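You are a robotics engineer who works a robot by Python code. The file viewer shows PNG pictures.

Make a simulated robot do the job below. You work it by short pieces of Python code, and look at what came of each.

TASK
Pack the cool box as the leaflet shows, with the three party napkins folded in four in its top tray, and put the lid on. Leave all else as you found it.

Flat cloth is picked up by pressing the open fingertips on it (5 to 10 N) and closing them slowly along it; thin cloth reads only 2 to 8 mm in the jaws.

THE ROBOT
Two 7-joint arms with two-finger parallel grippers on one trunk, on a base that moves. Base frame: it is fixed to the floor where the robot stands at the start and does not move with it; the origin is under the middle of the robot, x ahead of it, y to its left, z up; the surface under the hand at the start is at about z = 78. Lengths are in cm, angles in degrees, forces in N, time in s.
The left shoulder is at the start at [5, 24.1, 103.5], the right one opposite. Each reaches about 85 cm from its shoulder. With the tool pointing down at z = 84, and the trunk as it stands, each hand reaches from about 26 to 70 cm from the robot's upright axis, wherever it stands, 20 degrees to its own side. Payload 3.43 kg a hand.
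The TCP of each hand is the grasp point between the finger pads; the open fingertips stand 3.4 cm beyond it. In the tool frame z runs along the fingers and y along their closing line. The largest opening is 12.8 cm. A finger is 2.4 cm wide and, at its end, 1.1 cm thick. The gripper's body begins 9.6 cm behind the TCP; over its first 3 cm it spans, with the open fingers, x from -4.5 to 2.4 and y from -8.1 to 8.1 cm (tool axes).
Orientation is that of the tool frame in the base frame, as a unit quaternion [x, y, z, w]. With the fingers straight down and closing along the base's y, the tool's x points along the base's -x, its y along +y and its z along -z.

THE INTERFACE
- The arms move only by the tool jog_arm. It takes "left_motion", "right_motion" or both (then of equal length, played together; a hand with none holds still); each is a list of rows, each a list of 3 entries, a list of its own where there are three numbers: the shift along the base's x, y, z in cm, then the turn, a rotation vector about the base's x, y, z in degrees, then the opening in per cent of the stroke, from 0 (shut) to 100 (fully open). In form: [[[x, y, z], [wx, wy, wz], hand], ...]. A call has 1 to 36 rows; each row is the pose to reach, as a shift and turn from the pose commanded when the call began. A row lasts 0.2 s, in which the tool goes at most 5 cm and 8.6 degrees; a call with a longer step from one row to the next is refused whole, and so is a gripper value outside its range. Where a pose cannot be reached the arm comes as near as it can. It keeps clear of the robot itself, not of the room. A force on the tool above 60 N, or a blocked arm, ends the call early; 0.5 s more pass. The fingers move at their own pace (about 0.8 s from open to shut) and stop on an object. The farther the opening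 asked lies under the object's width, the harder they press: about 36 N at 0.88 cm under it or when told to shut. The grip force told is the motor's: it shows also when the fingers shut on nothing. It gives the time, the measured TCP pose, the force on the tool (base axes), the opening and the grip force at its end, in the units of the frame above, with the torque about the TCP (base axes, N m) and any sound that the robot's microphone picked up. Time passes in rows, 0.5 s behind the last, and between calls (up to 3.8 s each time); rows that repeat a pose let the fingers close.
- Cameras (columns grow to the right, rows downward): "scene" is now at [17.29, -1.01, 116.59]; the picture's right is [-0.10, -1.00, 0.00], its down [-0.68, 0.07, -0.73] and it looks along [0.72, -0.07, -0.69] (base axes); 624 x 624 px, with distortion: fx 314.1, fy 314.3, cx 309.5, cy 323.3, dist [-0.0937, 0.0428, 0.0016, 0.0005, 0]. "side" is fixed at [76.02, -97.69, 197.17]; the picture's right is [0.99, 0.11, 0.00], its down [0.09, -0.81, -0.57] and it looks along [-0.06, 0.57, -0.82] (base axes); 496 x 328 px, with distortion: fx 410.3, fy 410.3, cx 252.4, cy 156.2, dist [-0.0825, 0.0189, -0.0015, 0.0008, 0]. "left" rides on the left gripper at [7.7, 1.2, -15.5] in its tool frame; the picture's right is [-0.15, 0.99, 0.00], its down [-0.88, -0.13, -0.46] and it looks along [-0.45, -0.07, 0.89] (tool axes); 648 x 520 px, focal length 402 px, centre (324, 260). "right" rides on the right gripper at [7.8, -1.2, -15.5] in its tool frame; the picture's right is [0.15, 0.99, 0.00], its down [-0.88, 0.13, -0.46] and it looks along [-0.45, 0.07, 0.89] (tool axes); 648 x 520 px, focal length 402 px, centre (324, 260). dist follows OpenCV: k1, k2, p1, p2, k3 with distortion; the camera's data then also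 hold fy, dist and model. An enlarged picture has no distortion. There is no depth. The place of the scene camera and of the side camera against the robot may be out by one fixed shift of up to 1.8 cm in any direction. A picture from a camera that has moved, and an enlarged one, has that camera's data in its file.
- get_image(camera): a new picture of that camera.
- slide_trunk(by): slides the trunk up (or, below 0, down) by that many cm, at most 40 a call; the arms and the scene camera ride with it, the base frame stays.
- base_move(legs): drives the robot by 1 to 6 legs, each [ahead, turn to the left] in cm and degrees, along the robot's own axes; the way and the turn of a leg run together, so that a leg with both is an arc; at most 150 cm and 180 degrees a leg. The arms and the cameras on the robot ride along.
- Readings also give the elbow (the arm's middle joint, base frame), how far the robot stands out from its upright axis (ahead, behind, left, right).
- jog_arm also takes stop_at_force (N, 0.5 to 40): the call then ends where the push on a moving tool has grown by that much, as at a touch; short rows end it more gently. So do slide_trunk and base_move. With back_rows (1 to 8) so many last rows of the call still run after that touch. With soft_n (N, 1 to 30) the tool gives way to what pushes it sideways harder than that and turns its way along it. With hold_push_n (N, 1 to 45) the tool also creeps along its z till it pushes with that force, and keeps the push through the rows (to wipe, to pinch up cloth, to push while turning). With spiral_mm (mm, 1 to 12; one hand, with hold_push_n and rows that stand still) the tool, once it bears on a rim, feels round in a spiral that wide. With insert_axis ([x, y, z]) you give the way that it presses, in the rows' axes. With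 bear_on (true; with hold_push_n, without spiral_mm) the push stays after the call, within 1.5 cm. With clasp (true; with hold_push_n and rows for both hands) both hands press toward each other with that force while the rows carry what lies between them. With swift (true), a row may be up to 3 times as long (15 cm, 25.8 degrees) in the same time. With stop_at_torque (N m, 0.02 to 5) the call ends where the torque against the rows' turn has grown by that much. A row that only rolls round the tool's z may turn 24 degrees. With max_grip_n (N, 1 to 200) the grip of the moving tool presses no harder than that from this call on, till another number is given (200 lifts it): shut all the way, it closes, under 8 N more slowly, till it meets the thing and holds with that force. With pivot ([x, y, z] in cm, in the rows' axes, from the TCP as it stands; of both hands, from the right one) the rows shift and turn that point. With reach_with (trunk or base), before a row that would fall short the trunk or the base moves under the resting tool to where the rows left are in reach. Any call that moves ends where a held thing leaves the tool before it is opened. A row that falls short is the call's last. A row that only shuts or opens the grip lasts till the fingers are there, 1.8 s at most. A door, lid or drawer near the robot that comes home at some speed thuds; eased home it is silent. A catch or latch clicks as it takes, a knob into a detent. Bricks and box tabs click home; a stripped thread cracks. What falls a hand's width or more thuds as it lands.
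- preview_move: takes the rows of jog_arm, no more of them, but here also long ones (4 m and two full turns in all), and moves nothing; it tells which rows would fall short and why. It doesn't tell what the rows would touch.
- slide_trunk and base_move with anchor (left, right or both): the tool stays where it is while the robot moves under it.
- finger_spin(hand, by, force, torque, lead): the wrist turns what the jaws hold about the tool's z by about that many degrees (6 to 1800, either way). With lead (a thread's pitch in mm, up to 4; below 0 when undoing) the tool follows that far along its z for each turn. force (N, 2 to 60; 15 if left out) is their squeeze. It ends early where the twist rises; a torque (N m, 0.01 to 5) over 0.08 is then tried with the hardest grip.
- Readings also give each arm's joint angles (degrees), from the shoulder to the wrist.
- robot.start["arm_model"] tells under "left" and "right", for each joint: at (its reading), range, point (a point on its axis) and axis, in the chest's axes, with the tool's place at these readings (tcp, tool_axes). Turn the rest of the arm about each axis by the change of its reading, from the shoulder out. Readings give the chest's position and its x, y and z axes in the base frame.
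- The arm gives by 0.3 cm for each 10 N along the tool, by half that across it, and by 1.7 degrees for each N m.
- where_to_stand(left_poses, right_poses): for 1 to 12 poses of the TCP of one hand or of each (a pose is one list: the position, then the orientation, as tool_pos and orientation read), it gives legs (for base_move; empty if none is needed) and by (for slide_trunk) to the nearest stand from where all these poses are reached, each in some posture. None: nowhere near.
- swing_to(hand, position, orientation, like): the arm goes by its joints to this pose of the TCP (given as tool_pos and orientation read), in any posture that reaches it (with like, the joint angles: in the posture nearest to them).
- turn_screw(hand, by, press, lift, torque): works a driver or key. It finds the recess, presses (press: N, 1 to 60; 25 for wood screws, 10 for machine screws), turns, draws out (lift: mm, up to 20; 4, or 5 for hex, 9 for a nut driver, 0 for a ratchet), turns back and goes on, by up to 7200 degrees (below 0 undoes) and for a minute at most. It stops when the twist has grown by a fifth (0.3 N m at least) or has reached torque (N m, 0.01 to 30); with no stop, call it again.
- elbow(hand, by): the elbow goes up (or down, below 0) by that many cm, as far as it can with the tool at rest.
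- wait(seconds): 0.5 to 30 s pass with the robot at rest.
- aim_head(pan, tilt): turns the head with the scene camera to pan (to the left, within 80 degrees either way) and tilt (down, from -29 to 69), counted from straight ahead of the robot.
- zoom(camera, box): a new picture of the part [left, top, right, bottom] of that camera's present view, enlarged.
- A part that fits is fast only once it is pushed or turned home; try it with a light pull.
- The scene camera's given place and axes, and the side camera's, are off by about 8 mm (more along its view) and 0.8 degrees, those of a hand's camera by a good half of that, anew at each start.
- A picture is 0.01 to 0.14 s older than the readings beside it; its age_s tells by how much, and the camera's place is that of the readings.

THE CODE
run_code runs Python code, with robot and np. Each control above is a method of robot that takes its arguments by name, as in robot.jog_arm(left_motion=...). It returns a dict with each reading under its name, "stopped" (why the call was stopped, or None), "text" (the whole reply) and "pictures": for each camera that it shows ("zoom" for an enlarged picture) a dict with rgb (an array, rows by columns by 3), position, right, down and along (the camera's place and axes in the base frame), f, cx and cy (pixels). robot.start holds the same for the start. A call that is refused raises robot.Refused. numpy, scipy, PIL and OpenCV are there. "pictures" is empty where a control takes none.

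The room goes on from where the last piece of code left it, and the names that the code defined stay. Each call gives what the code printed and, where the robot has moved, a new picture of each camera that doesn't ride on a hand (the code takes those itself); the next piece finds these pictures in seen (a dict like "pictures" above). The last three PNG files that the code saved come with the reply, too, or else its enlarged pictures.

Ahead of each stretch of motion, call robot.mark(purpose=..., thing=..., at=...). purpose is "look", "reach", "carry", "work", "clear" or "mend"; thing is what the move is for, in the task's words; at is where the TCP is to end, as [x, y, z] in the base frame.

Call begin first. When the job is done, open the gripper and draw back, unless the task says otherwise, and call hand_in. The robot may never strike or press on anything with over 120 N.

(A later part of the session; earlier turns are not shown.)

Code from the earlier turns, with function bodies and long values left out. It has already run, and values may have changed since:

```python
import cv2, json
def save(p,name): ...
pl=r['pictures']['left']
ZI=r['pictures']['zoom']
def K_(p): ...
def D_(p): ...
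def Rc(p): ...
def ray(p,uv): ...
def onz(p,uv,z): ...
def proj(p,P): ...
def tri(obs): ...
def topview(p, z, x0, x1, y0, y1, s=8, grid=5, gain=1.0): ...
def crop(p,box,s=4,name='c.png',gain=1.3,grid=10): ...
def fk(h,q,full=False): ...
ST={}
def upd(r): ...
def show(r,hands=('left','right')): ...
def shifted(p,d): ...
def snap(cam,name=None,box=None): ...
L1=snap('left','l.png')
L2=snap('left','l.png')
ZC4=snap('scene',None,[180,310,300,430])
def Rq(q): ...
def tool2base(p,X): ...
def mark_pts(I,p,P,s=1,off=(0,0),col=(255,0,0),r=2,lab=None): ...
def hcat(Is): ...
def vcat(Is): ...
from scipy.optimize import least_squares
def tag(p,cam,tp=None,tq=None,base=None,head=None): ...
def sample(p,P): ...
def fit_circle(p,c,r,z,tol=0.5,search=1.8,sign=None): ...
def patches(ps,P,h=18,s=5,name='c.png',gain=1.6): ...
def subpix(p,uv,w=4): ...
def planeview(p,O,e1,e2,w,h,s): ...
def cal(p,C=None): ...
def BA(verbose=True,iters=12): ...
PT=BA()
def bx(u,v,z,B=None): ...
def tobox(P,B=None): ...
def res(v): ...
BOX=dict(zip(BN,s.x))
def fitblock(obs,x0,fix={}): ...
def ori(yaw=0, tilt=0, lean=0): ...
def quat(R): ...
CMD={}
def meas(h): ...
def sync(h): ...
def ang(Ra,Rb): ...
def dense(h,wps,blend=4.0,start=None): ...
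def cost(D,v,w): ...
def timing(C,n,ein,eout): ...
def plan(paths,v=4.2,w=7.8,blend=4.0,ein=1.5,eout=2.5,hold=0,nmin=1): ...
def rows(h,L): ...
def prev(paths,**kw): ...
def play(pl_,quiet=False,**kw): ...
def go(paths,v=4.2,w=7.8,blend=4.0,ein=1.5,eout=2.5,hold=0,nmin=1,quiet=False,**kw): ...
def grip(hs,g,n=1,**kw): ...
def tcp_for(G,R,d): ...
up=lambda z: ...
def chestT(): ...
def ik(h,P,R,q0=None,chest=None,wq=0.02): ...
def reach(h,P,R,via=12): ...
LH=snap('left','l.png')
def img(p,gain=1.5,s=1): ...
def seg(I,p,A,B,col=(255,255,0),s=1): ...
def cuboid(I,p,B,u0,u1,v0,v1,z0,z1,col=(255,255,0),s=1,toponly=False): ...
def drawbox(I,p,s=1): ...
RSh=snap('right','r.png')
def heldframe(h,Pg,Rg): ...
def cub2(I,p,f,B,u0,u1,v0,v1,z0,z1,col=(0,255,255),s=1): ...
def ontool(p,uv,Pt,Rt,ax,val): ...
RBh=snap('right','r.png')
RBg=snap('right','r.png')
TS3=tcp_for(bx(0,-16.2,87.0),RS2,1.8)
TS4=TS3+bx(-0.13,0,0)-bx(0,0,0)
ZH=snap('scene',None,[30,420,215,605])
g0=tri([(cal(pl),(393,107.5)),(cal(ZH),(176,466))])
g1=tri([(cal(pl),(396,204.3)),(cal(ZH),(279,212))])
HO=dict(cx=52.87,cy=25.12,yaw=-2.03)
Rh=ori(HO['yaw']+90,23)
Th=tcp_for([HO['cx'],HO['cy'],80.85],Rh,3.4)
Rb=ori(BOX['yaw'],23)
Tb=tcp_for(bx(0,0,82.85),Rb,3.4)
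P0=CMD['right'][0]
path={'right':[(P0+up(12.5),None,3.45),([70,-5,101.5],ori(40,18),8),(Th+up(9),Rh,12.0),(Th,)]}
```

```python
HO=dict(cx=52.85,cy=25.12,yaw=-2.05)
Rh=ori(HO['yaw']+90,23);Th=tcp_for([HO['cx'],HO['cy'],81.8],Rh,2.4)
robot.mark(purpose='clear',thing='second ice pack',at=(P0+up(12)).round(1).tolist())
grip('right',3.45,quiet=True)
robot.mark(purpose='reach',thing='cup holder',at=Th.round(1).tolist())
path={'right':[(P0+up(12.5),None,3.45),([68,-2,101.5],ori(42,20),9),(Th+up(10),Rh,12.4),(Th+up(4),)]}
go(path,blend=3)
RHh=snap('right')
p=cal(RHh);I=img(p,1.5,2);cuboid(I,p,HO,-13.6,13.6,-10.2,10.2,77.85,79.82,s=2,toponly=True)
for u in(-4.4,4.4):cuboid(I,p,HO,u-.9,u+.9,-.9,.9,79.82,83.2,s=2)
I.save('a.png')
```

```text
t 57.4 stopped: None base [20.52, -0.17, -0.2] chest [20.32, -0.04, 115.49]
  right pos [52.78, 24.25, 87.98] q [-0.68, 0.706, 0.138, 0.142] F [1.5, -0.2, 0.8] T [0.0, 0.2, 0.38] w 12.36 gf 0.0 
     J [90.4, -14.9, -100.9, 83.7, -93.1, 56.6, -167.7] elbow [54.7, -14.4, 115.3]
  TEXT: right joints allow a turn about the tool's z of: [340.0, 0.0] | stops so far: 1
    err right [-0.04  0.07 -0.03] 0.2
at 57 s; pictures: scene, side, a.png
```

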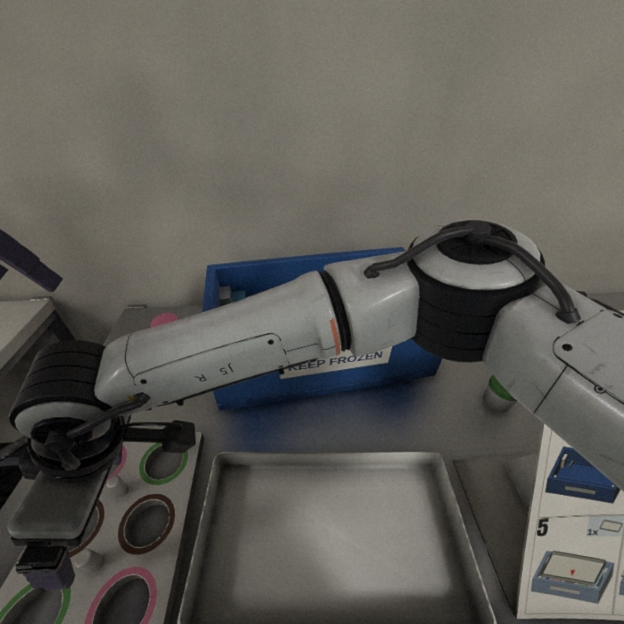

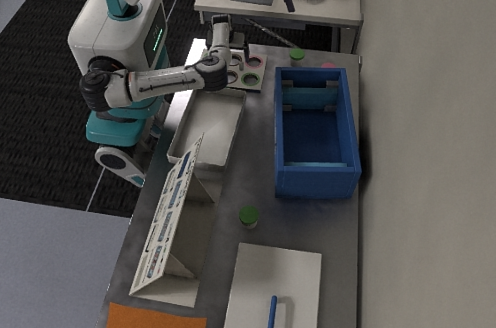

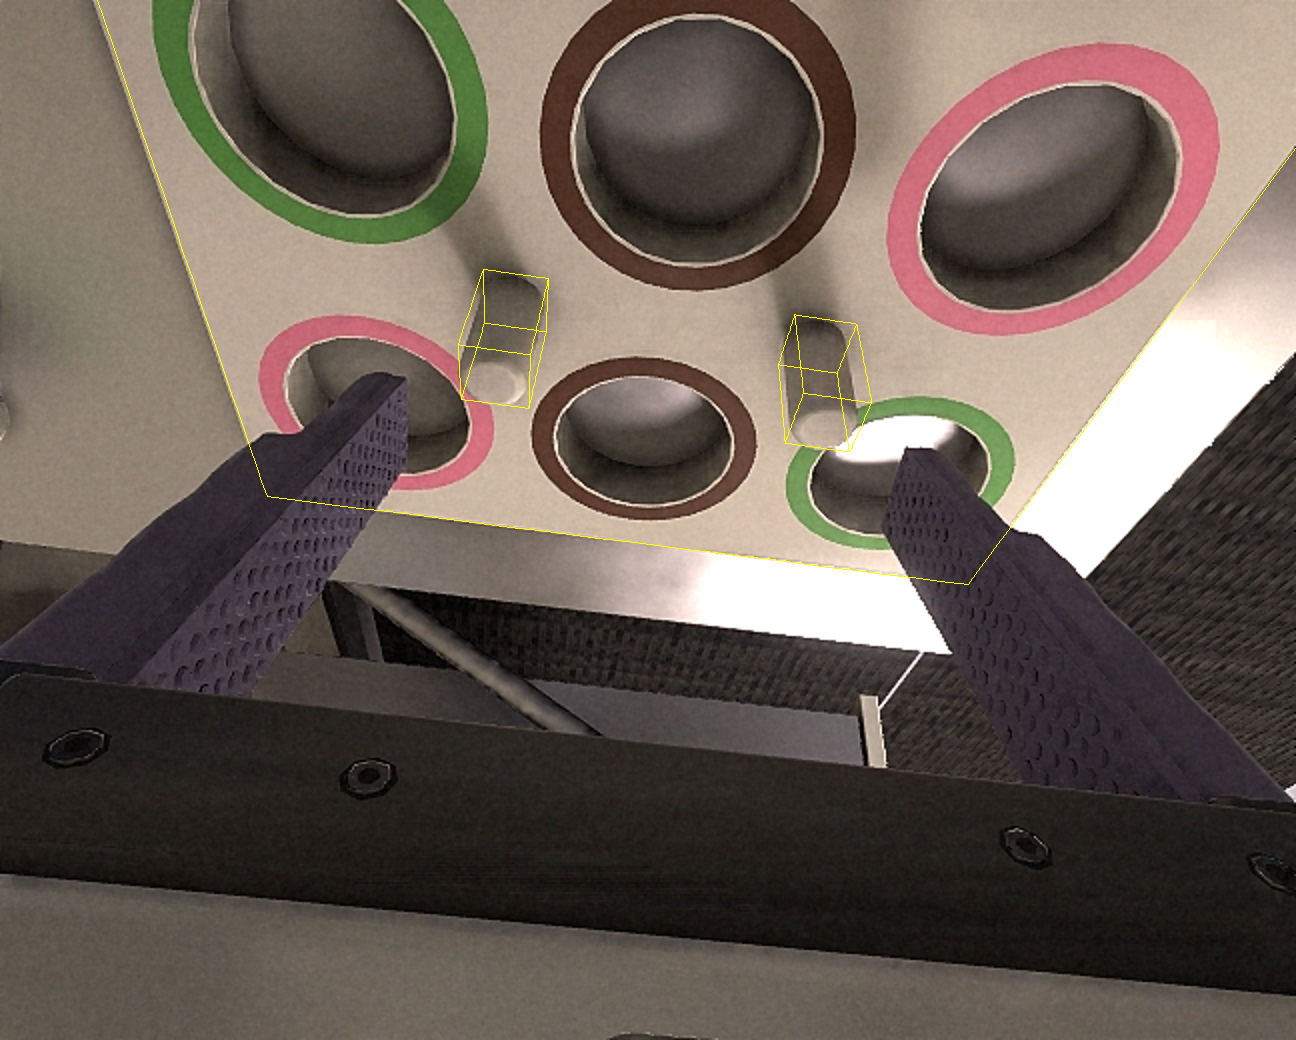

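```python
go({'right':[(Th,Rh,12.0)]},v=2,quiet=True)
grip('right',0,max_grip_n=28)
RHg=snap('right','r.png')
Tb=tcp_for(bx(0,0,83.8),Rb,2.4)
path={'right':[(Th+[0,-2,18.5],),([70,6,103],ori(48,23)),(Tb+up(17),Rb),(Tb+up(15.7),)]}
prev(path,blend=3)
```

```text
t 61.0 stopped: None base [20.52, -0.17, -0.2] chest [20.31, -0.03, 115.49]
  right pos [52.82, 24.23, 83.99] q [-0.68, 0.706, 0.138, 0.142] F [0.1, 0.3, -1.1] T [-0.02, -0.07, 0.19] w 9.48 gf 19.4 
     J [86.4, -15.7, -104.9, 81.8, -96.2, 53.2, -167.8] elbow [54.5, -14.0, 113.2]
  TEXT: right joints allow a turn about the tool's z of: [340.0, 0.0] | stops so far: 1
    err right [ 0.    0.05 -0.02] 0.2
17 rows: every row is in reach
at 61 s; pictures: scene, side, r.png
```

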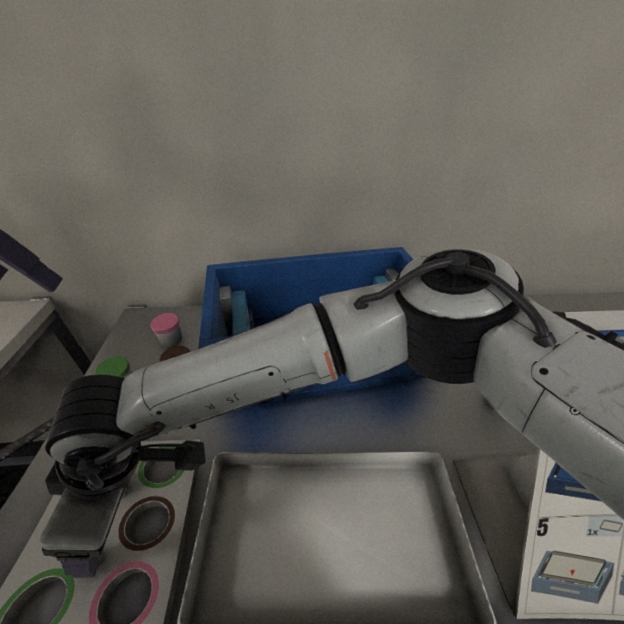

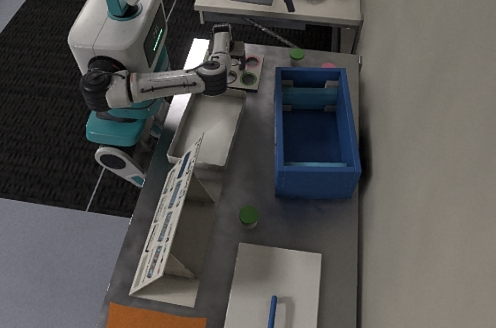

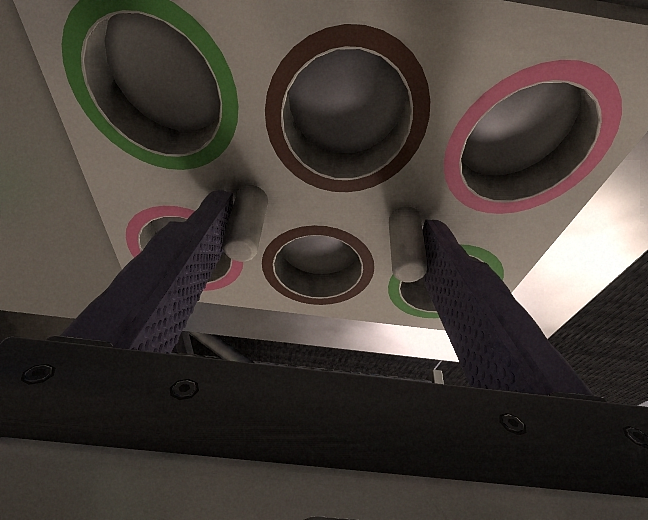

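```python
p=cal(RHg);I=img(p,1.8,2);cuboid(I,p,HO,-13.6,13.6,-10.2,10.2,77.85,79.82,s=2,toponly=True)
for u in(-4.4,4.4):cuboid(I,p,HO,u-.9,u+.9,-.9,.9,79.82,83.2,s=2)
w=ST['right_gripper_width']/2
mark_pts(I,p,tool2base(RHg,[[1.15,w,3.35],[1.15,-w,3.35],[-1.15,w,3.35],[-1.15,-w,3.35],[1.15,w,-5],[1.15,-w,-5]]),2)
I.save('a.png')
for i in (1,3,4,5): print(i,fit_circle(p,PT['r%d'%i],3.74,79.82),PT['r%d'%i])
snap('scene','b.png',[0,440,184,624]);snap('side','c.png',[185,30,275,100]);
```

```text
1 (array([53.17, 30.21, 79.82]), np.float64(3.5386768295513384), 0.4222222222222222) [53.05 30.11 79.82]
3 (array([44.89, 20.48, 79.82]), np.float64(3.563775685649972), 0.4222222222222222) [43.89 20.44 79.82]
4 (array([52.81, 20.18, 79.82]), np.float64(3.570521548700637), 0.37777777777777777) [52.68 20.12 79.81]
5 (array([60.76, 20.33, 79.82]), np.float64(3.3458664462407035), 0.6444444444444444) [61.48 19.81 79.79]
at 61 s; pictures: a.png, b.png, c.png
```

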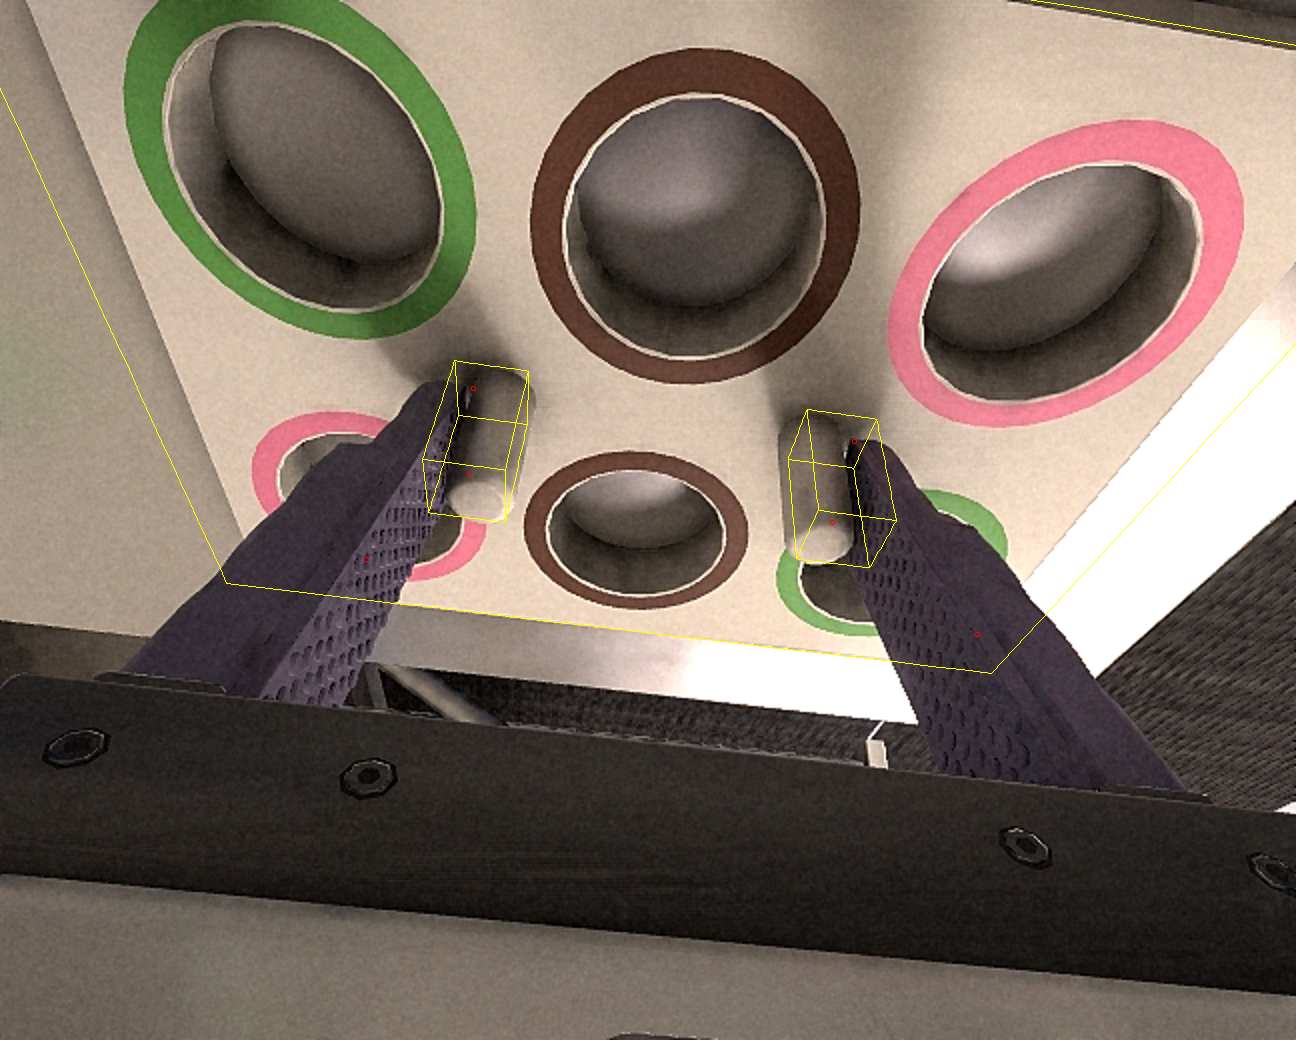

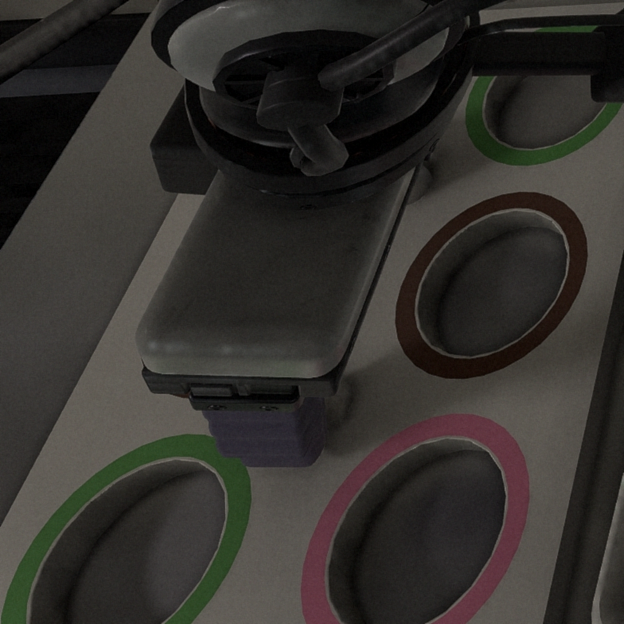

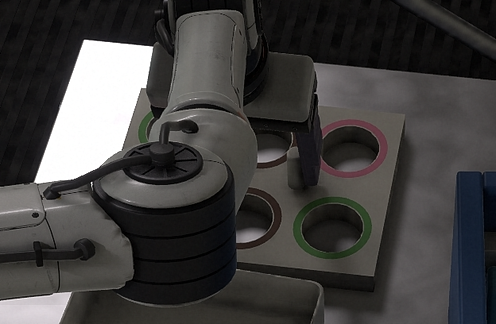

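```python
robot.mark(purpose='carry',thing='cup holder',at=Tb.round(1).tolist())
r=go(path,blend=3,max_grip_n=12)
RHb=snap('right','r.png');ZSs=snap('side','b.png',[260,60,380,200]);ZS=snap('scene','c.png',[195,170,465,440])
```

```text
t 65.0 stopped: None base [20.52, -0.17, -0.2] chest [20.32, -0.03, 115.46]
  right pos [84.9, -8.32, 101.66] q [-0.046, 0.979, 0.009, 0.2] F [0.8, 1.0, -1.1] T [-0.28, 0.26, 0.0] w 9.21 gf 11.6 
     J [104.0, 15.8, -99.1, 66.6, -92.1, 74.3, -133.5] elbow [54.8, -30.8, 122.5]
  TEXT: right joints allow a turn about the tool's z of: [300.0, -30.0] | stops so far: 1
    err right [-0.02  0.03 -0.05] 0.1
at 65 s; pictures: scene, side, r.png, b.png, c.png
```

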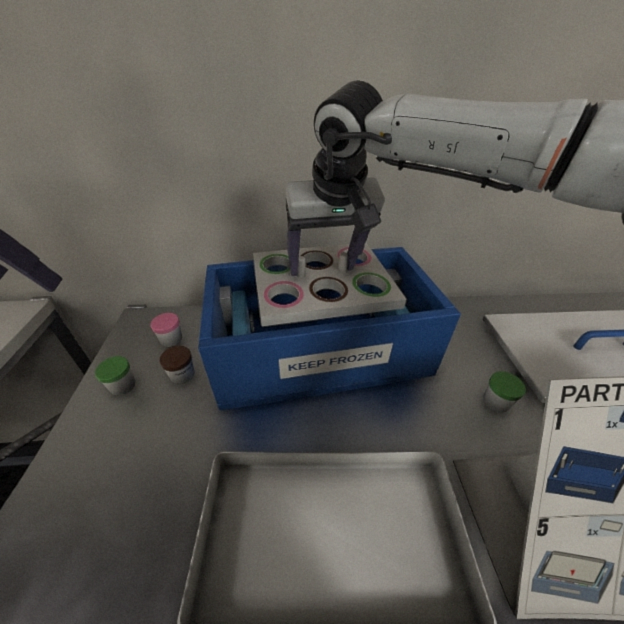

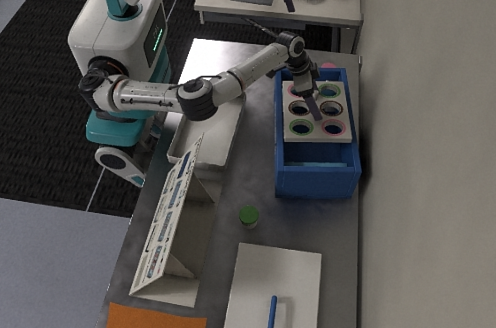

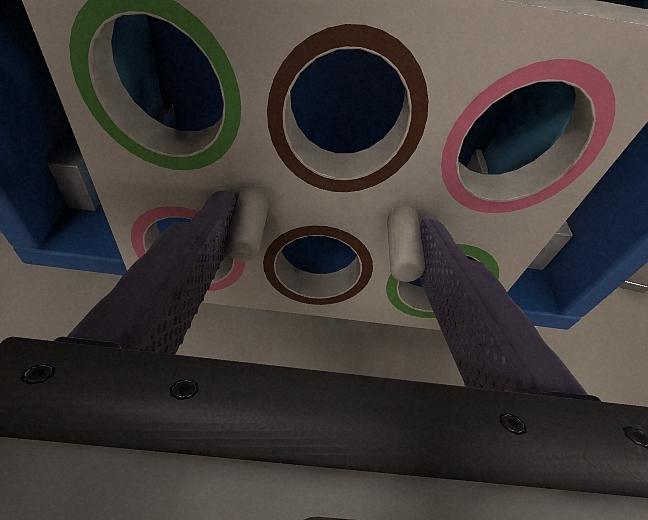

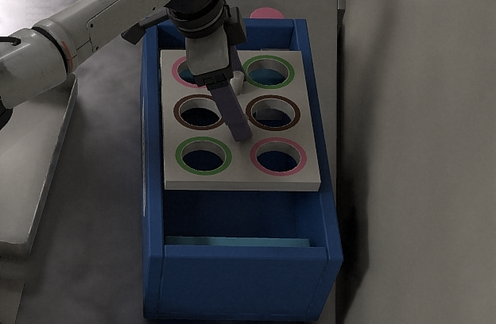

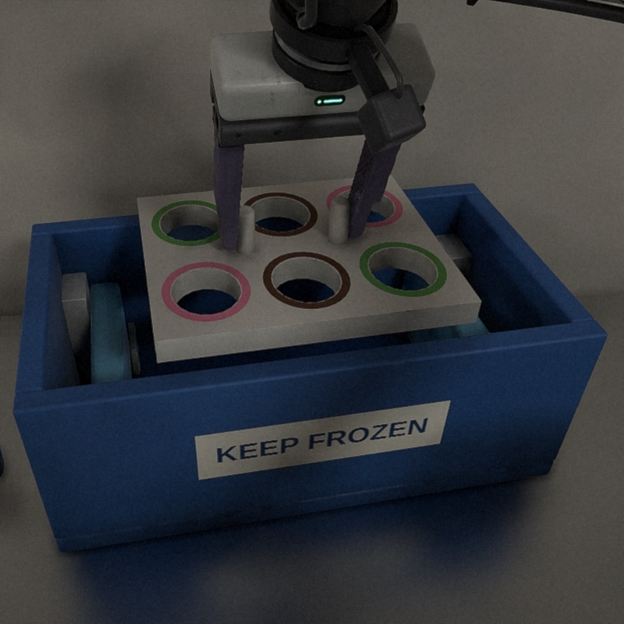

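```python
cs=subpix(ZS,[(137,198),(390,178),(480,301),(155,341)],3);print(cs)
cd=subpix(ZSs,[(303,51),(320,181),(164,180),(160,50)],3);print(cd)
zt=79.82+ST['right_tool_pos'][2]-RHg['tp'][2];print(zt)
for a,b in zip(cs,cd):
    X,e=tri([(cal(ZS),a),(cal(ZSs),b)]);print(tobox(X),e,tobox(onz(cal(ZS),a,zt)),tobox(onz(cal(ZSs),b,zt)))
for uv in [(475,0),(647,28),(205,305),(490,335),(25,0),(125,262)]:print(tobox(onz(cal(RHb),uv,zt)))
Is=[]
for p,s in((ZSs,2),(ZS,1)):
    p=cal(p);I=img(p,1.8,s);cuboid(I,p,BOX,-10.2,10.2,-12,12,zt-2,zt,(255,0,255),s);drawbox(I,p,s);Is.append(I)
Is[0].save('a.png');Is[1].save('b.png')
```

```text
[[136.43 197.43]
 [390.   178.  ]
 [481.32 300.68]
 [155.   341.  ]]
[[300.45  50.42]
 [320.6  181.43]
 [163.56 182.5 ]
 [160.38  49.46]]
97.49
[ 9.98 12.04 97.49] [0.05, 0.05] [ 9.9  12.01 97.49] [10.02 12.11 97.49]
[ 10.03 -11.72  97.26] [0.22, 0.22] [  9.25 -11.57  97.49] [ 10.12 -11.67  97.49]
[-10.39 -12.01  97.38] [0.13, 0.13] [-10.36 -11.9   97.49] [-10.5  -12.21  97.49]
[-10.37  11.96  97.44] [0.03, 0.03] [-10.47  11.94  97.49] [-10.35  11.95  97.49]
[-10.07   3.42  97.49]
[-10.15   9.44  97.49]
[10.6  -7.27 97.49]
[10.08 13.35 97.49]
[ -7.74 -11.83  97.49]
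[  6.73 -11.85  97.49]
at 65 s; pictures: a.png, b.png
```

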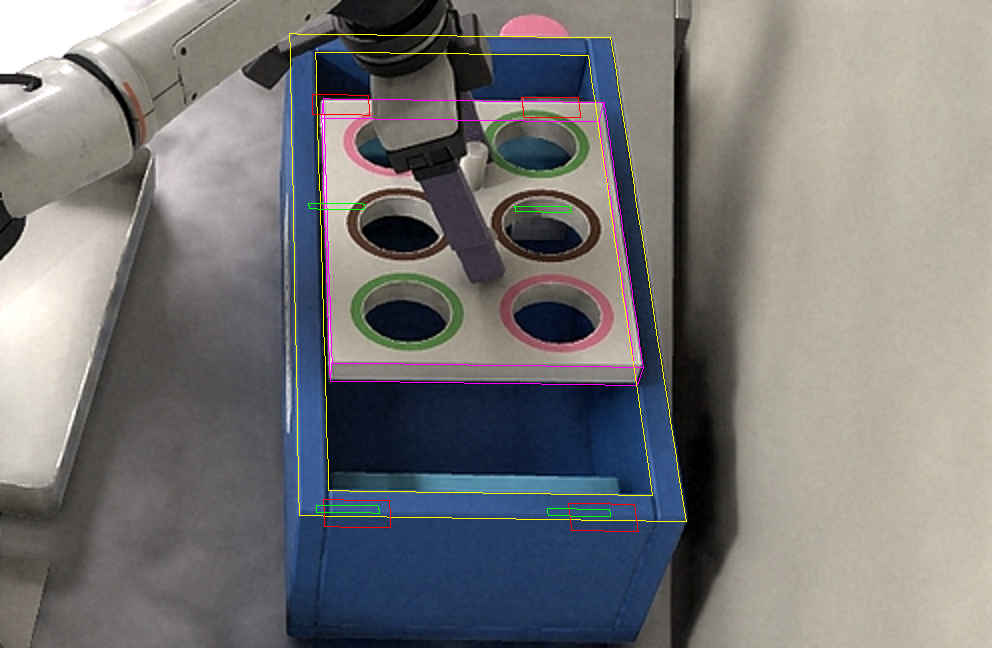

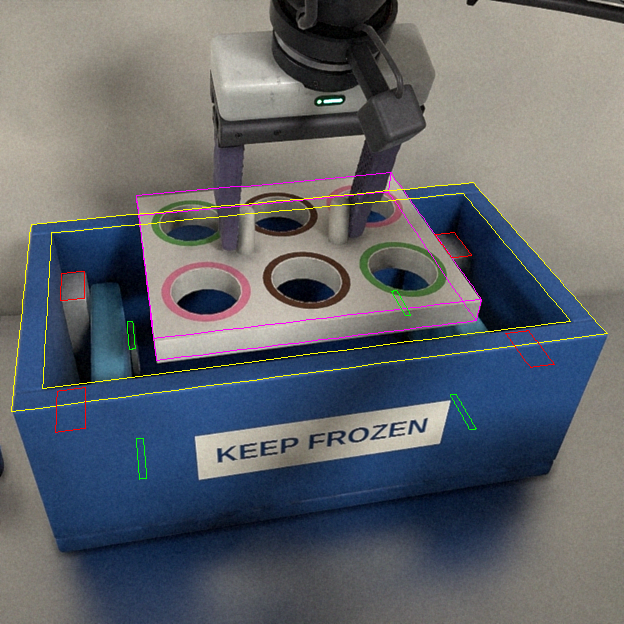

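```python
Tb2=Tb+bx(0.14,0,0)-bx(0,0,0)
r=go({'right':[(Tb2+up(15.2),),(Tb2+up(-0.25),)]},v=1.0,blend=0.3,ein=0,eout=2,stop_at_force=7)
snap('right','r.png');
```

```text
t 71.9 stopped: None base [20.52, -0.17, -0.2] chest [20.3, -0.03, 115.55]
  right pos [85.08, -8.34, 85.98] q [-0.046, 0.978, 0.01, 0.201] F [1.8, -1.1, 2.6] T [0.32, 0.12, 0.18] w 9.21 gf 11.3 
     J [90.5, 14.7, -106.9, 66.0, -101.3, 59.3, -127.9] elbow [55.7, -30.3, 115.2]
  TEXT: right joints allow a turn about the tool's z of: [310.0, -40.0] | stops so far: 1
    err right [ 0.02 -0.01  0.22] 0.24
at 72 s; pictures: scene, side, r.png
```

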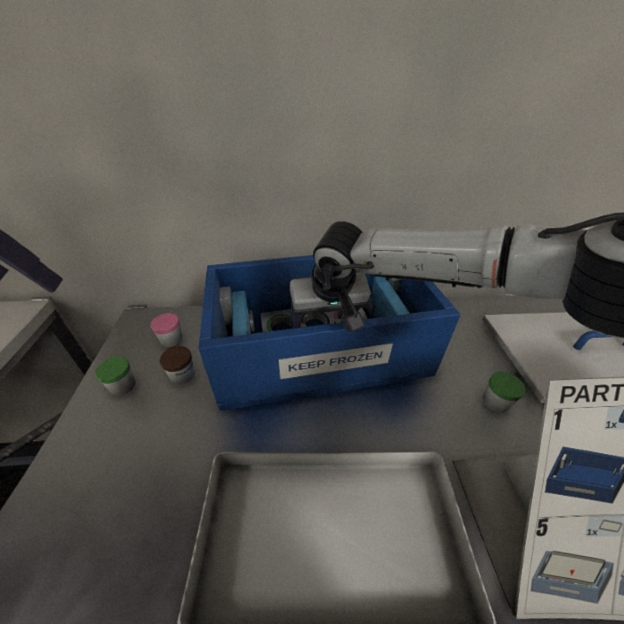

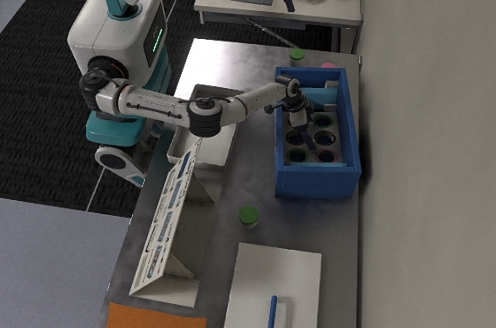

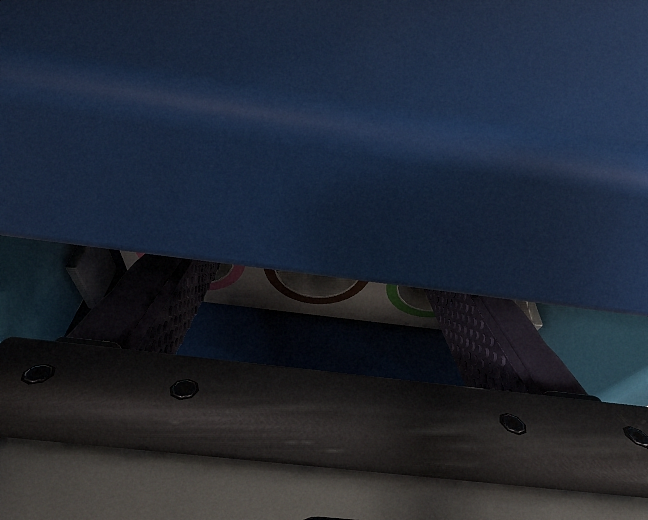

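```python
def lidmask(p,kind):
    im=cv2.GaussianBlur(p['rgb'].astype(np.float32),(0,0),0.7);r,g,b=im[...,0],im[...,1],im[...,2];s=r+g+b+6
    if kind=='g': return (g-(r+b)/2)/s
    if kind=='p': return (r-g)/s
    return (r-b)/s
def lidcontour(p,kind,c,r=3.05):
    m=lidmask(p,kind);uv0=proj(p,c-up(0.4))[0];rad=np.linalg.norm(proj(p,c+np.array(p['right'])*r)[0]-proj(p,c)[0])
    th=np.linspace(0,2*np.pi,72,endpoint=False);rs=np.linspace(0,1.7*rad,120)
    U=(uv0[0]+np.cos(th)[:,None]*rs).astype(np.float32);V=(uv0[1]+np.sin(th)[:,None]*rs).astype(np.float32)
    prof=cv2.remap(m,U,V,cv2.INTER_LINEAR,borderValue=np.nan);inn=np.nanmedian(prof[:,:15]);out=np.nanmedian(prof[:,-10:]);thr=(inn+out)/2
    pts=[]
    for i in range(72):
        k=np.argmax(~(prof[i]>thr))
        if k>0 and np.isfinite(prof[i,k]):
            f=(prof[i,k-1]-thr)/(prof[i,k-1]-prof[i,k]);x=rs[k-1]+f*(rs[1]-rs[0]);pts.append(uv0+x*np.array([np.cos(th[i]),np.sin(th[i])]))
    return np.array(pts),rad/r
def cylhull(p,x,y,z,r,h):
    th=np.linspace(0,2*np.pi,48,endpoint=False);P=np.r_[np.c_[x+r*np.cos(th),y+r*np.sin(th),np.full(48,z)],np.c_[x+r*np.cos(th),y+r*np.sin(th),np.full(48,z-h)]]
    return proj(p,P)
from scipy.spatial import ConvexHull
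def hulldist(uv,pts):
    E=ConvexHull(uv).equations;return (pts@E[:,:2].T+E[:,2]).max(1)
def fitcup(ps,kind,c0,free=('x','y'),z=83.8,r=3.05,h=1.0):
    ps=[cal(p) for p in ps];V=dict(x=c0[0],y=c0[1],z=z,r=r,h=h)
    for it in range(2):
        C=[lidcontour(p,kind,np.array([V['x'],V['y'],V['z']])) for p in ps]
        def res(v):
            W=dict(V);W.update(zip(free,v));return np.concatenate([hulldist(cylhull(p,**W),pts)/sc for p,(pts,sc) in zip(ps,C)])
        s=least_squares(res,[V[k] for k in free],loss='cauchy',f_scale=0.05,diff_step=1e-4);V.update(zip(free,s.x))
    print(kind,{k:round(float(v),2) for k,v in V.items()},'med',np.median(np.abs(s.fun)).round(3),'inl',np.mean(np.abs(s.fun)<.1).round(2))
    return V
ZC6=snap('scene','a.png',[90,300,200,410]);ZG6=snap('scene','b.png',[465,355,545,435])
al=('x','y','z','r','h')
CUP={}
CUP['g1']=fitcup([LH,L1,ZC6,ZC4],'g',(78.9,32.8),al)
CUP['b1']=fitcup([LH,L2,ZC6,ZC4,RSh],'b',(80.7,21.1),al)
CUP['p1']=fitcup([LH,L2,ZC6,ZC4,RSh],'p',(91.7,26.0),al)
CUP['g2']=fitcup([ZI,ZG6,RBg,RBh],'g',(68.1,-40.3),al)
```

```text
g {'x': 79.09, 'y': 32.87, 'z': 83.33, 'r': 2.98, 'h': 1.04} med 0.026 inl 0.89
b {'x': 80.98, 'y': 21.08, 'z': 83.32, 'r': 2.92, 'h': 1.13} med 0.028 inl 0.84
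p {'x': 92.03, 'y': 25.84, 'z': 83.28, 'r': 3.01, 'h': 1.03} med 0.035 inl 0.86
code45:11: RuntimeWarning: All-NaN slice encountered
  prof=cv2.remap(m,U,V,cv2.INTER_LINEAR,borderValue=np.nan);inn=np.nanmedian(prof[:,:15]);out=np.nanmedian(prof[:,-10:]);thr=(inn+out)/2
Traceback (most recent call last):
  File "code45", line 39, in <module>
    CUP['g2']=fitcup([ZI,ZG6,RBg,RBh],'g',(68.1,-40.3),al)
              ~~~~~~^^^^^^^^^^^^^^^^^^^^^^^^^^^^^^^^^^^^^^
  File "code45", line 30, in fitcup
    s=least_squares(res,[V[k] for k in free],loss='cauchy',f_scale=0.05,diff_step=1e-4);V.update(zip(free,s.x))
  File "code45", line 29, in res
    W=dict(V);W.update(zip(free,v));return np.concatenate([hulldist(cylhull(p,**W),pts)/sc for p,(pts,sc) in zip(ps,C)])
                                                           ~~~~~~~~^^^^^^^^^^^^^^^^^^^^
  File "code45", line 23, in hulldist
    E=ConvexHull(uv).equations;return (pts@E[:,:2].T+E[:,2]).max(1)
                                       ~~~^~~~~~~~~~
ValueError: matmul: Input operand 1 has a mismatch in its core dimension 0, with gufunc signature (n?,k),(k,m?)->(n?,m?) (size 2 is different from 0)
at 72 s; pictures: a.png, b.png
```

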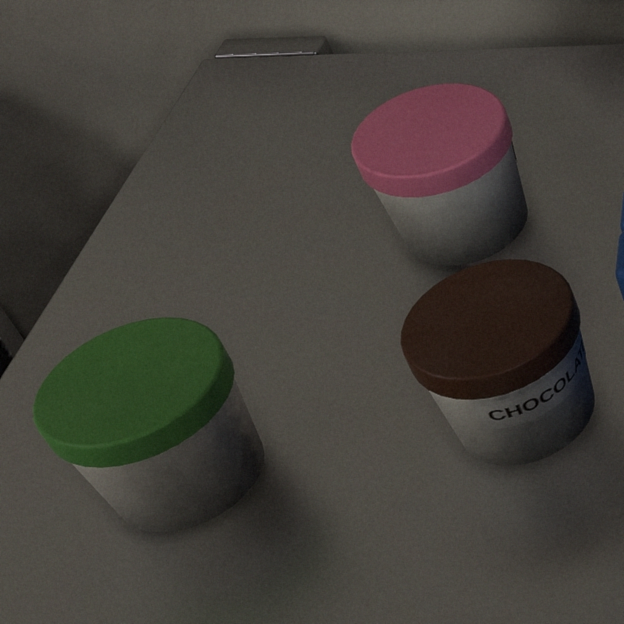

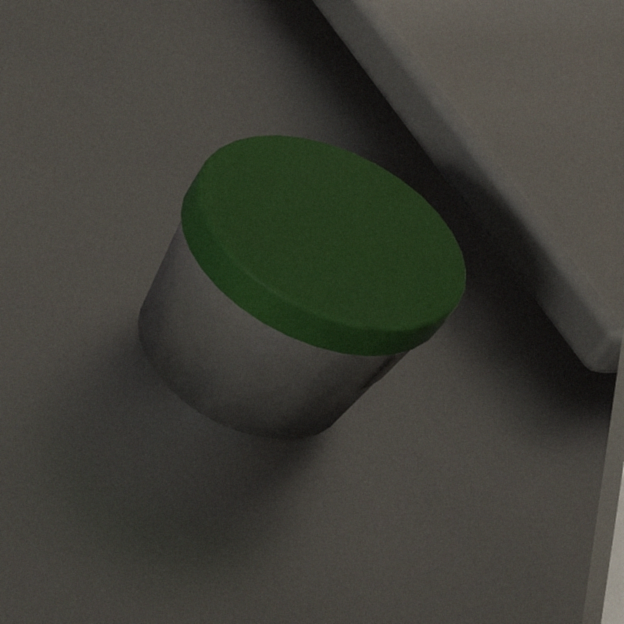

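```python
CUP['g2']=fitcup([ZI,ZG6],'g',(68.1,-40.3),('x','y'),z=83.33,r=3.0,h=1.05)
def gpts(h,w):
    L=[]
    def blk(x0,x1,y0,y1,z0,z1,st=0.4):
        g=[np.linspace(a,b,max(2,int(abs(b-a)/st)+1)) for a,b in((x0,x1),(y0,y1),(z0,z1))]
        X=np.stack(np.meshgrid(*g),-1).reshape(-1,3);return X
    for s in(1,-1):
        L.append(blk(-1.2,1.2,s*w/2,s*(w/2+1.25),-0.3,3.4));L.append(blk(-1.3,1.3,s*w/2,s*(w/2+1.9),-9.6,-0.3))
    L.append(blk(-4.5,2.4,-6.5,6.5,-16,-9.6,0.7))
    sy=1.2 if h=='left' else -1.2
    Rc_=np.array([[-0.15*np.sign(sy),.99,0],[-.88,-.13*np.sign(sy),-.46],[-.45,-.07*np.sign(sy),.89]])
    L.append(blk(-2.1,2.1,-2.1,2.1,-3,0.2,0.7)@Rc_+[7.8,sy,-15.5])
    return np.concatenate(L)
def boxclear(h,P,R,w,extra=()):
    X=gpts(h,w)@R.T+P;a=np.radians(BOX['yaw']);d=X[:,:2]-[BOX['cx'],BOX['cy']]
    Y=np.c_[d@[np.cos(a),np.sin(a)],d@[-np.sin(a),np.cos(a)],X[:,2]]
    O={'front':(-12.5,-10.45,-22,22,77,94.45),'back':(10.45,12.5,-22,22,77,94.45),'left':(-12.5,12.5,20,22,77,94.45),'right':(-12.5,12.5,-22,-20,77,94.45),'packL':(-10,10,14.7,17.7,79,88.9),'packR':(-10,10,-17.7,-14.7,79,88.9),'peg1':(-.9,.9,3.5,5.3,81,85.3),'peg2':(-.9,.9,-5.3,-3.5,81,85.3)}
    out={}
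    for k,b in O.items():
        lo=np.array(b[0::2]);hi=np.array(b[1::2]);q=np.maximum(lo-Y,Y-hi)
        dd=np.linalg.norm(np.maximum(q,0),axis=1)+np.minimum(q.max(1),0)
        if dd.min()<1.5: out[k]=round(float(dd.min()),2)
    return out
def cup_pose(xy,zc,yaw,t,off=0.3,d=2.2):
    R=ori(yaw,t);return np.array([xy[0],xy[1],zc])-R@np.array([off,0,d]),R
for nm,u,v,c in (('back-left',5,8.8,[(-15,23),(-20,24)]),('front-left',-5,8.8,[(5,18),(0,18)]),('front-mid',-5,0,[(5,20),(0,18),(-5,17),(-10,15),(-20,12),(-25,14)])):
  for yw,t in c:
    T,R=cup_pose(bx(u,v,0),84.8,yw,t);k=ik('left',T,R);print(nm,yw,t,k[0][1].round(1),k[4],boxclear('left',T,R,7.0),reach('left',T,R)[:120])
for k,yw,t in(('g1',-5,23),('b1',0,17),('b1',10,17),('p1',0,18),('p1',10,18)):
    T,R=cup_pose((CUP[k]['x'],CUP[k]['y']),82.8,yw,t);q=ik('left',T,R);print(k,yw,t,q[0],q[4],boxclear('left',T,R,7.8),reach('left',T,R)[:150])
T,R=cup_pose(bx(-5,-8.8,0),84.8,5,8);print(ik('right',T,R),boxclear('right',T,R,7.0))
T,R=cup_pose((CUP['g2']['x'],CUP['g2']['y']),82.8,-20,8);print(ik('right',T,R),boxclear('right',T,R,8.0))
```

```text
g {'x': 67.96, 'y': -40.77, 'z': 83.33, 'r': 3.0, 'h': 1.05} med 0.034 inl 0.67
back-left -15 23 -2.5 59.3 {'packL': -0.1, 'peg1': 1.25} ok
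back-left -20 24 -0.2 58.8 {'packL': -0.16, 'peg1': 0.91} ok
front-left 5 18 4.8 53.5 {'front': 0.92, 'packL': 0.49} left hand would fall short: row 6, 7 (row 6: the arm would meet the other arm; short by 3.7 cm and 1.0 degrees; another 
front-left 0 18 6.0 53.1 {'front': 0.75, 'packL': 0.3} left hand would fall short: row 6, 7 (row 6: the arm would meet the other arm; short by 3.1 cm and 1.0 degrees; another 
front-mid 5 20 -13.7 58.1 {'front': 0.72} left hand would fall short: row 6, 7, 8 (row 6: the arm would meet the other arm; short by 6.8 cm and 4.0 degrees; no cl
front-mid 0 18 -13.3 58.3 {'front': 0.75} left hand would fall short: row 6, 7, 8 (row 6: the arm would meet the other arm; short by 6.6 cm and 3.0 degrees; no cl
front-mid -5 17 -12.5 58.3 {'front': 0.53, 'peg1': 1.49} left hand would fall short: row 6, 7, 8 (row 6: the arm would meet the other arm; short by 6.5 cm and 2.0 degrees; no cl
front-mid -10 15 -13.2 58.8 {'front': 0.55, 'peg1': 1.15} left hand would fall short: row 6, 7, 8 (row 6: the arm would meet the other arm; short by 6.5 cm and 2.0 degrees; no cl
front-mid -20 12 -15.4 59.7 {'front': 0.36, 'peg1': 0.51} left hand would fall short: row 6, 7, 8 (row 6: the arm would meet the other arm; short by 6.5 cm and 2.0 degrees; no cl
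front-mid -25 14 -11.6 58.8 {'front': -0.16, 'peg1': 0.34} left hand would fall short: row 6, 7, 8 (row 6: the arm would meet the other arm; short by 6.3 cm and 2.0 degrees; no cl
g1 -5 23 [  79.65   56.57  -91.54   90.27 -108.62   60.23 -146.08] 45.9 {} ok
b1 0 17 [  81.67   36.25  -91.68   80.66 -108.26   70.68 -131.98] 49.1 {'left': 1.35} ok
b1 10 17 [  81.65   34.49  -91.62   80.02 -110.39   73.45 -120.75] 49.3 {'left': 0.73} ok
p1 0 18 [  82.22   18.39  -90.29   33.56  -97.03   65.06 -163.03] 59.6 {} ok
p1 10 18 [  82.61   16.73  -91.63   32.81  -99.34   66.05 -151.19] 59.6 {} ok
(array([  91.38,   23.76, -103.26,   64.1 ,  -87.93,   72.6 , -144.47]), 0.0, np.float64(0.0), array([ 54.35, -34.96, 115.81]), 53.8) {'packR': 0.49}
(array([  95.95,   67.61, -110.57,   97.69,  -96.21,   69.69, -128.55]), 0.0, np.float64(0.0), array([ 38.68, -52.15, 116.26]), 43.2) {}
at 72 s; pictures: scene, side
```

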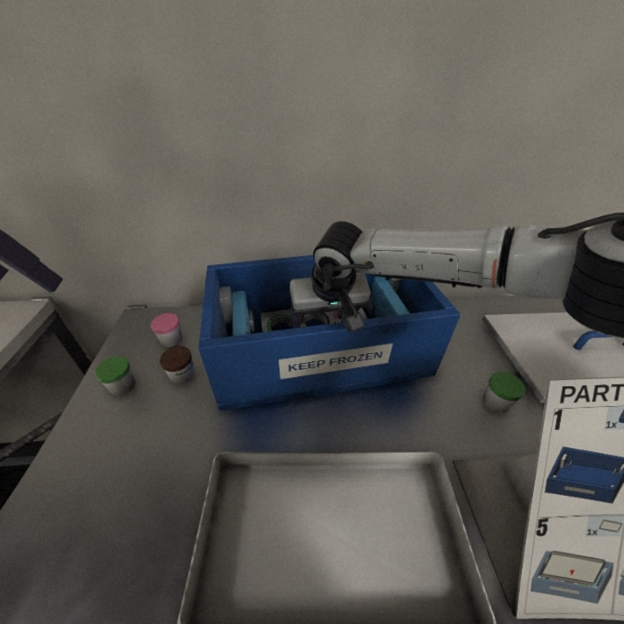

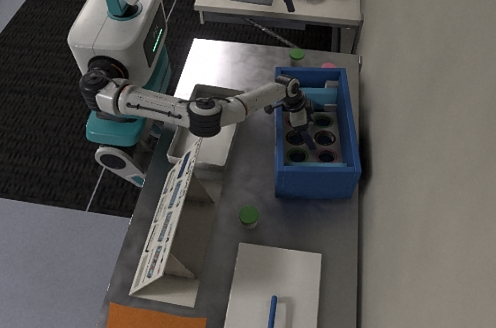

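```python
robot.mark(purpose='clear',thing='cup holder',at=(Tb2+up(14)).round(1).tolist())
grip('right',12.0,n=2,quiet=True,max_grip_n=12)
P0=CMD['right'][0]
Tg2,Rg2=cup_pose((CUP['g2']['x'],CUP['g2']['y']),82.8,-35,8,off=0)
Tg1,Rg1=cup_pose((CUP['g1']['x'],CUP['g1']['y']),82.8,-5,26,off=0)
path={'right':[(P0+up(15),None,12.0),([71,-34,100.5],ori(-25,11),9),(Tg2+up(7),Rg2,8.2)],'left':[(Tg1+up(12),Rg1,8.2),(Tg1+up(7),)]}
prev(path,blend=3)
robot.mark(purpose='reach',thing='green cups',at=Tg1.round(1).tolist())
go(path,blend=3)
Rc2=snap('right');Lc1=snap('left')
ZSs=snap('side','b.png',[260,60,380,200]);ZS=snap('scene','c.png',[205,255,425,375])
fitcup([Rc2],'g',(68,-40.7),z=83.33,r=3.0,h=1.05);fitcup([Lc1],'g',(79.1,32.9),z=83.33,r=3.0,h=1.05)
hcat([img(Lc1,1.3),img(Rc2,1.3)]).save('a.png')
```

```text
15 rows: every row is in reach
t 76.9 stopped: None base [20.52, -0.17, -0.2] chest [20.31, -0.03, 115.56]
  right pos [67.64, -40.6, 91.97] q [0.3, 0.951, -0.02, 0.067] F [-0.4, -0.3, -0.6] T [0.08, 0.01, -0.05] w 8.4 gf 0.0 
     J [105.1, 68.0, -109.4, 100.0, -92.7, 80.5, -113.4] elbow [38.2, -52.2, 118.4]
  left pos [78.02, 32.77, 91.88] q [0.04, 0.974, -0.011, 0.223] F [0.0, 0.0, 2.9] T [-0.01, 0.07, 0.18] w 8.1 gf 0.1 
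     J [86.1, 60.3, -89.1, 96.6, -106.5, 65.9, -144.9] elbow [42.5, 50.0, 114.4]
  TEXT: left joints allow a turn about the tool's z of: [30.0, -320.0] | right joints allow a turn about the tool's z of: [280.0, -50.0] | stops so far: 1
    err right [-0.07 -0.   -0.01] 0.13
    err left [-0.11 -0.18  0.1 ] 0.38
g {'x': 68.06, 'y': -40.77, 'z': 83.33, 'r': 3.0, 'h': 1.05} med 0.015 inl 1.0
g {'x': 79.23, 'y': 32.83, 'z': 83.33, 'r': 3.0, 'h': 1.05} med 0.02 inl 1.0
at 77 s; pictures: scene, side, b.png, c.png, a.png
```

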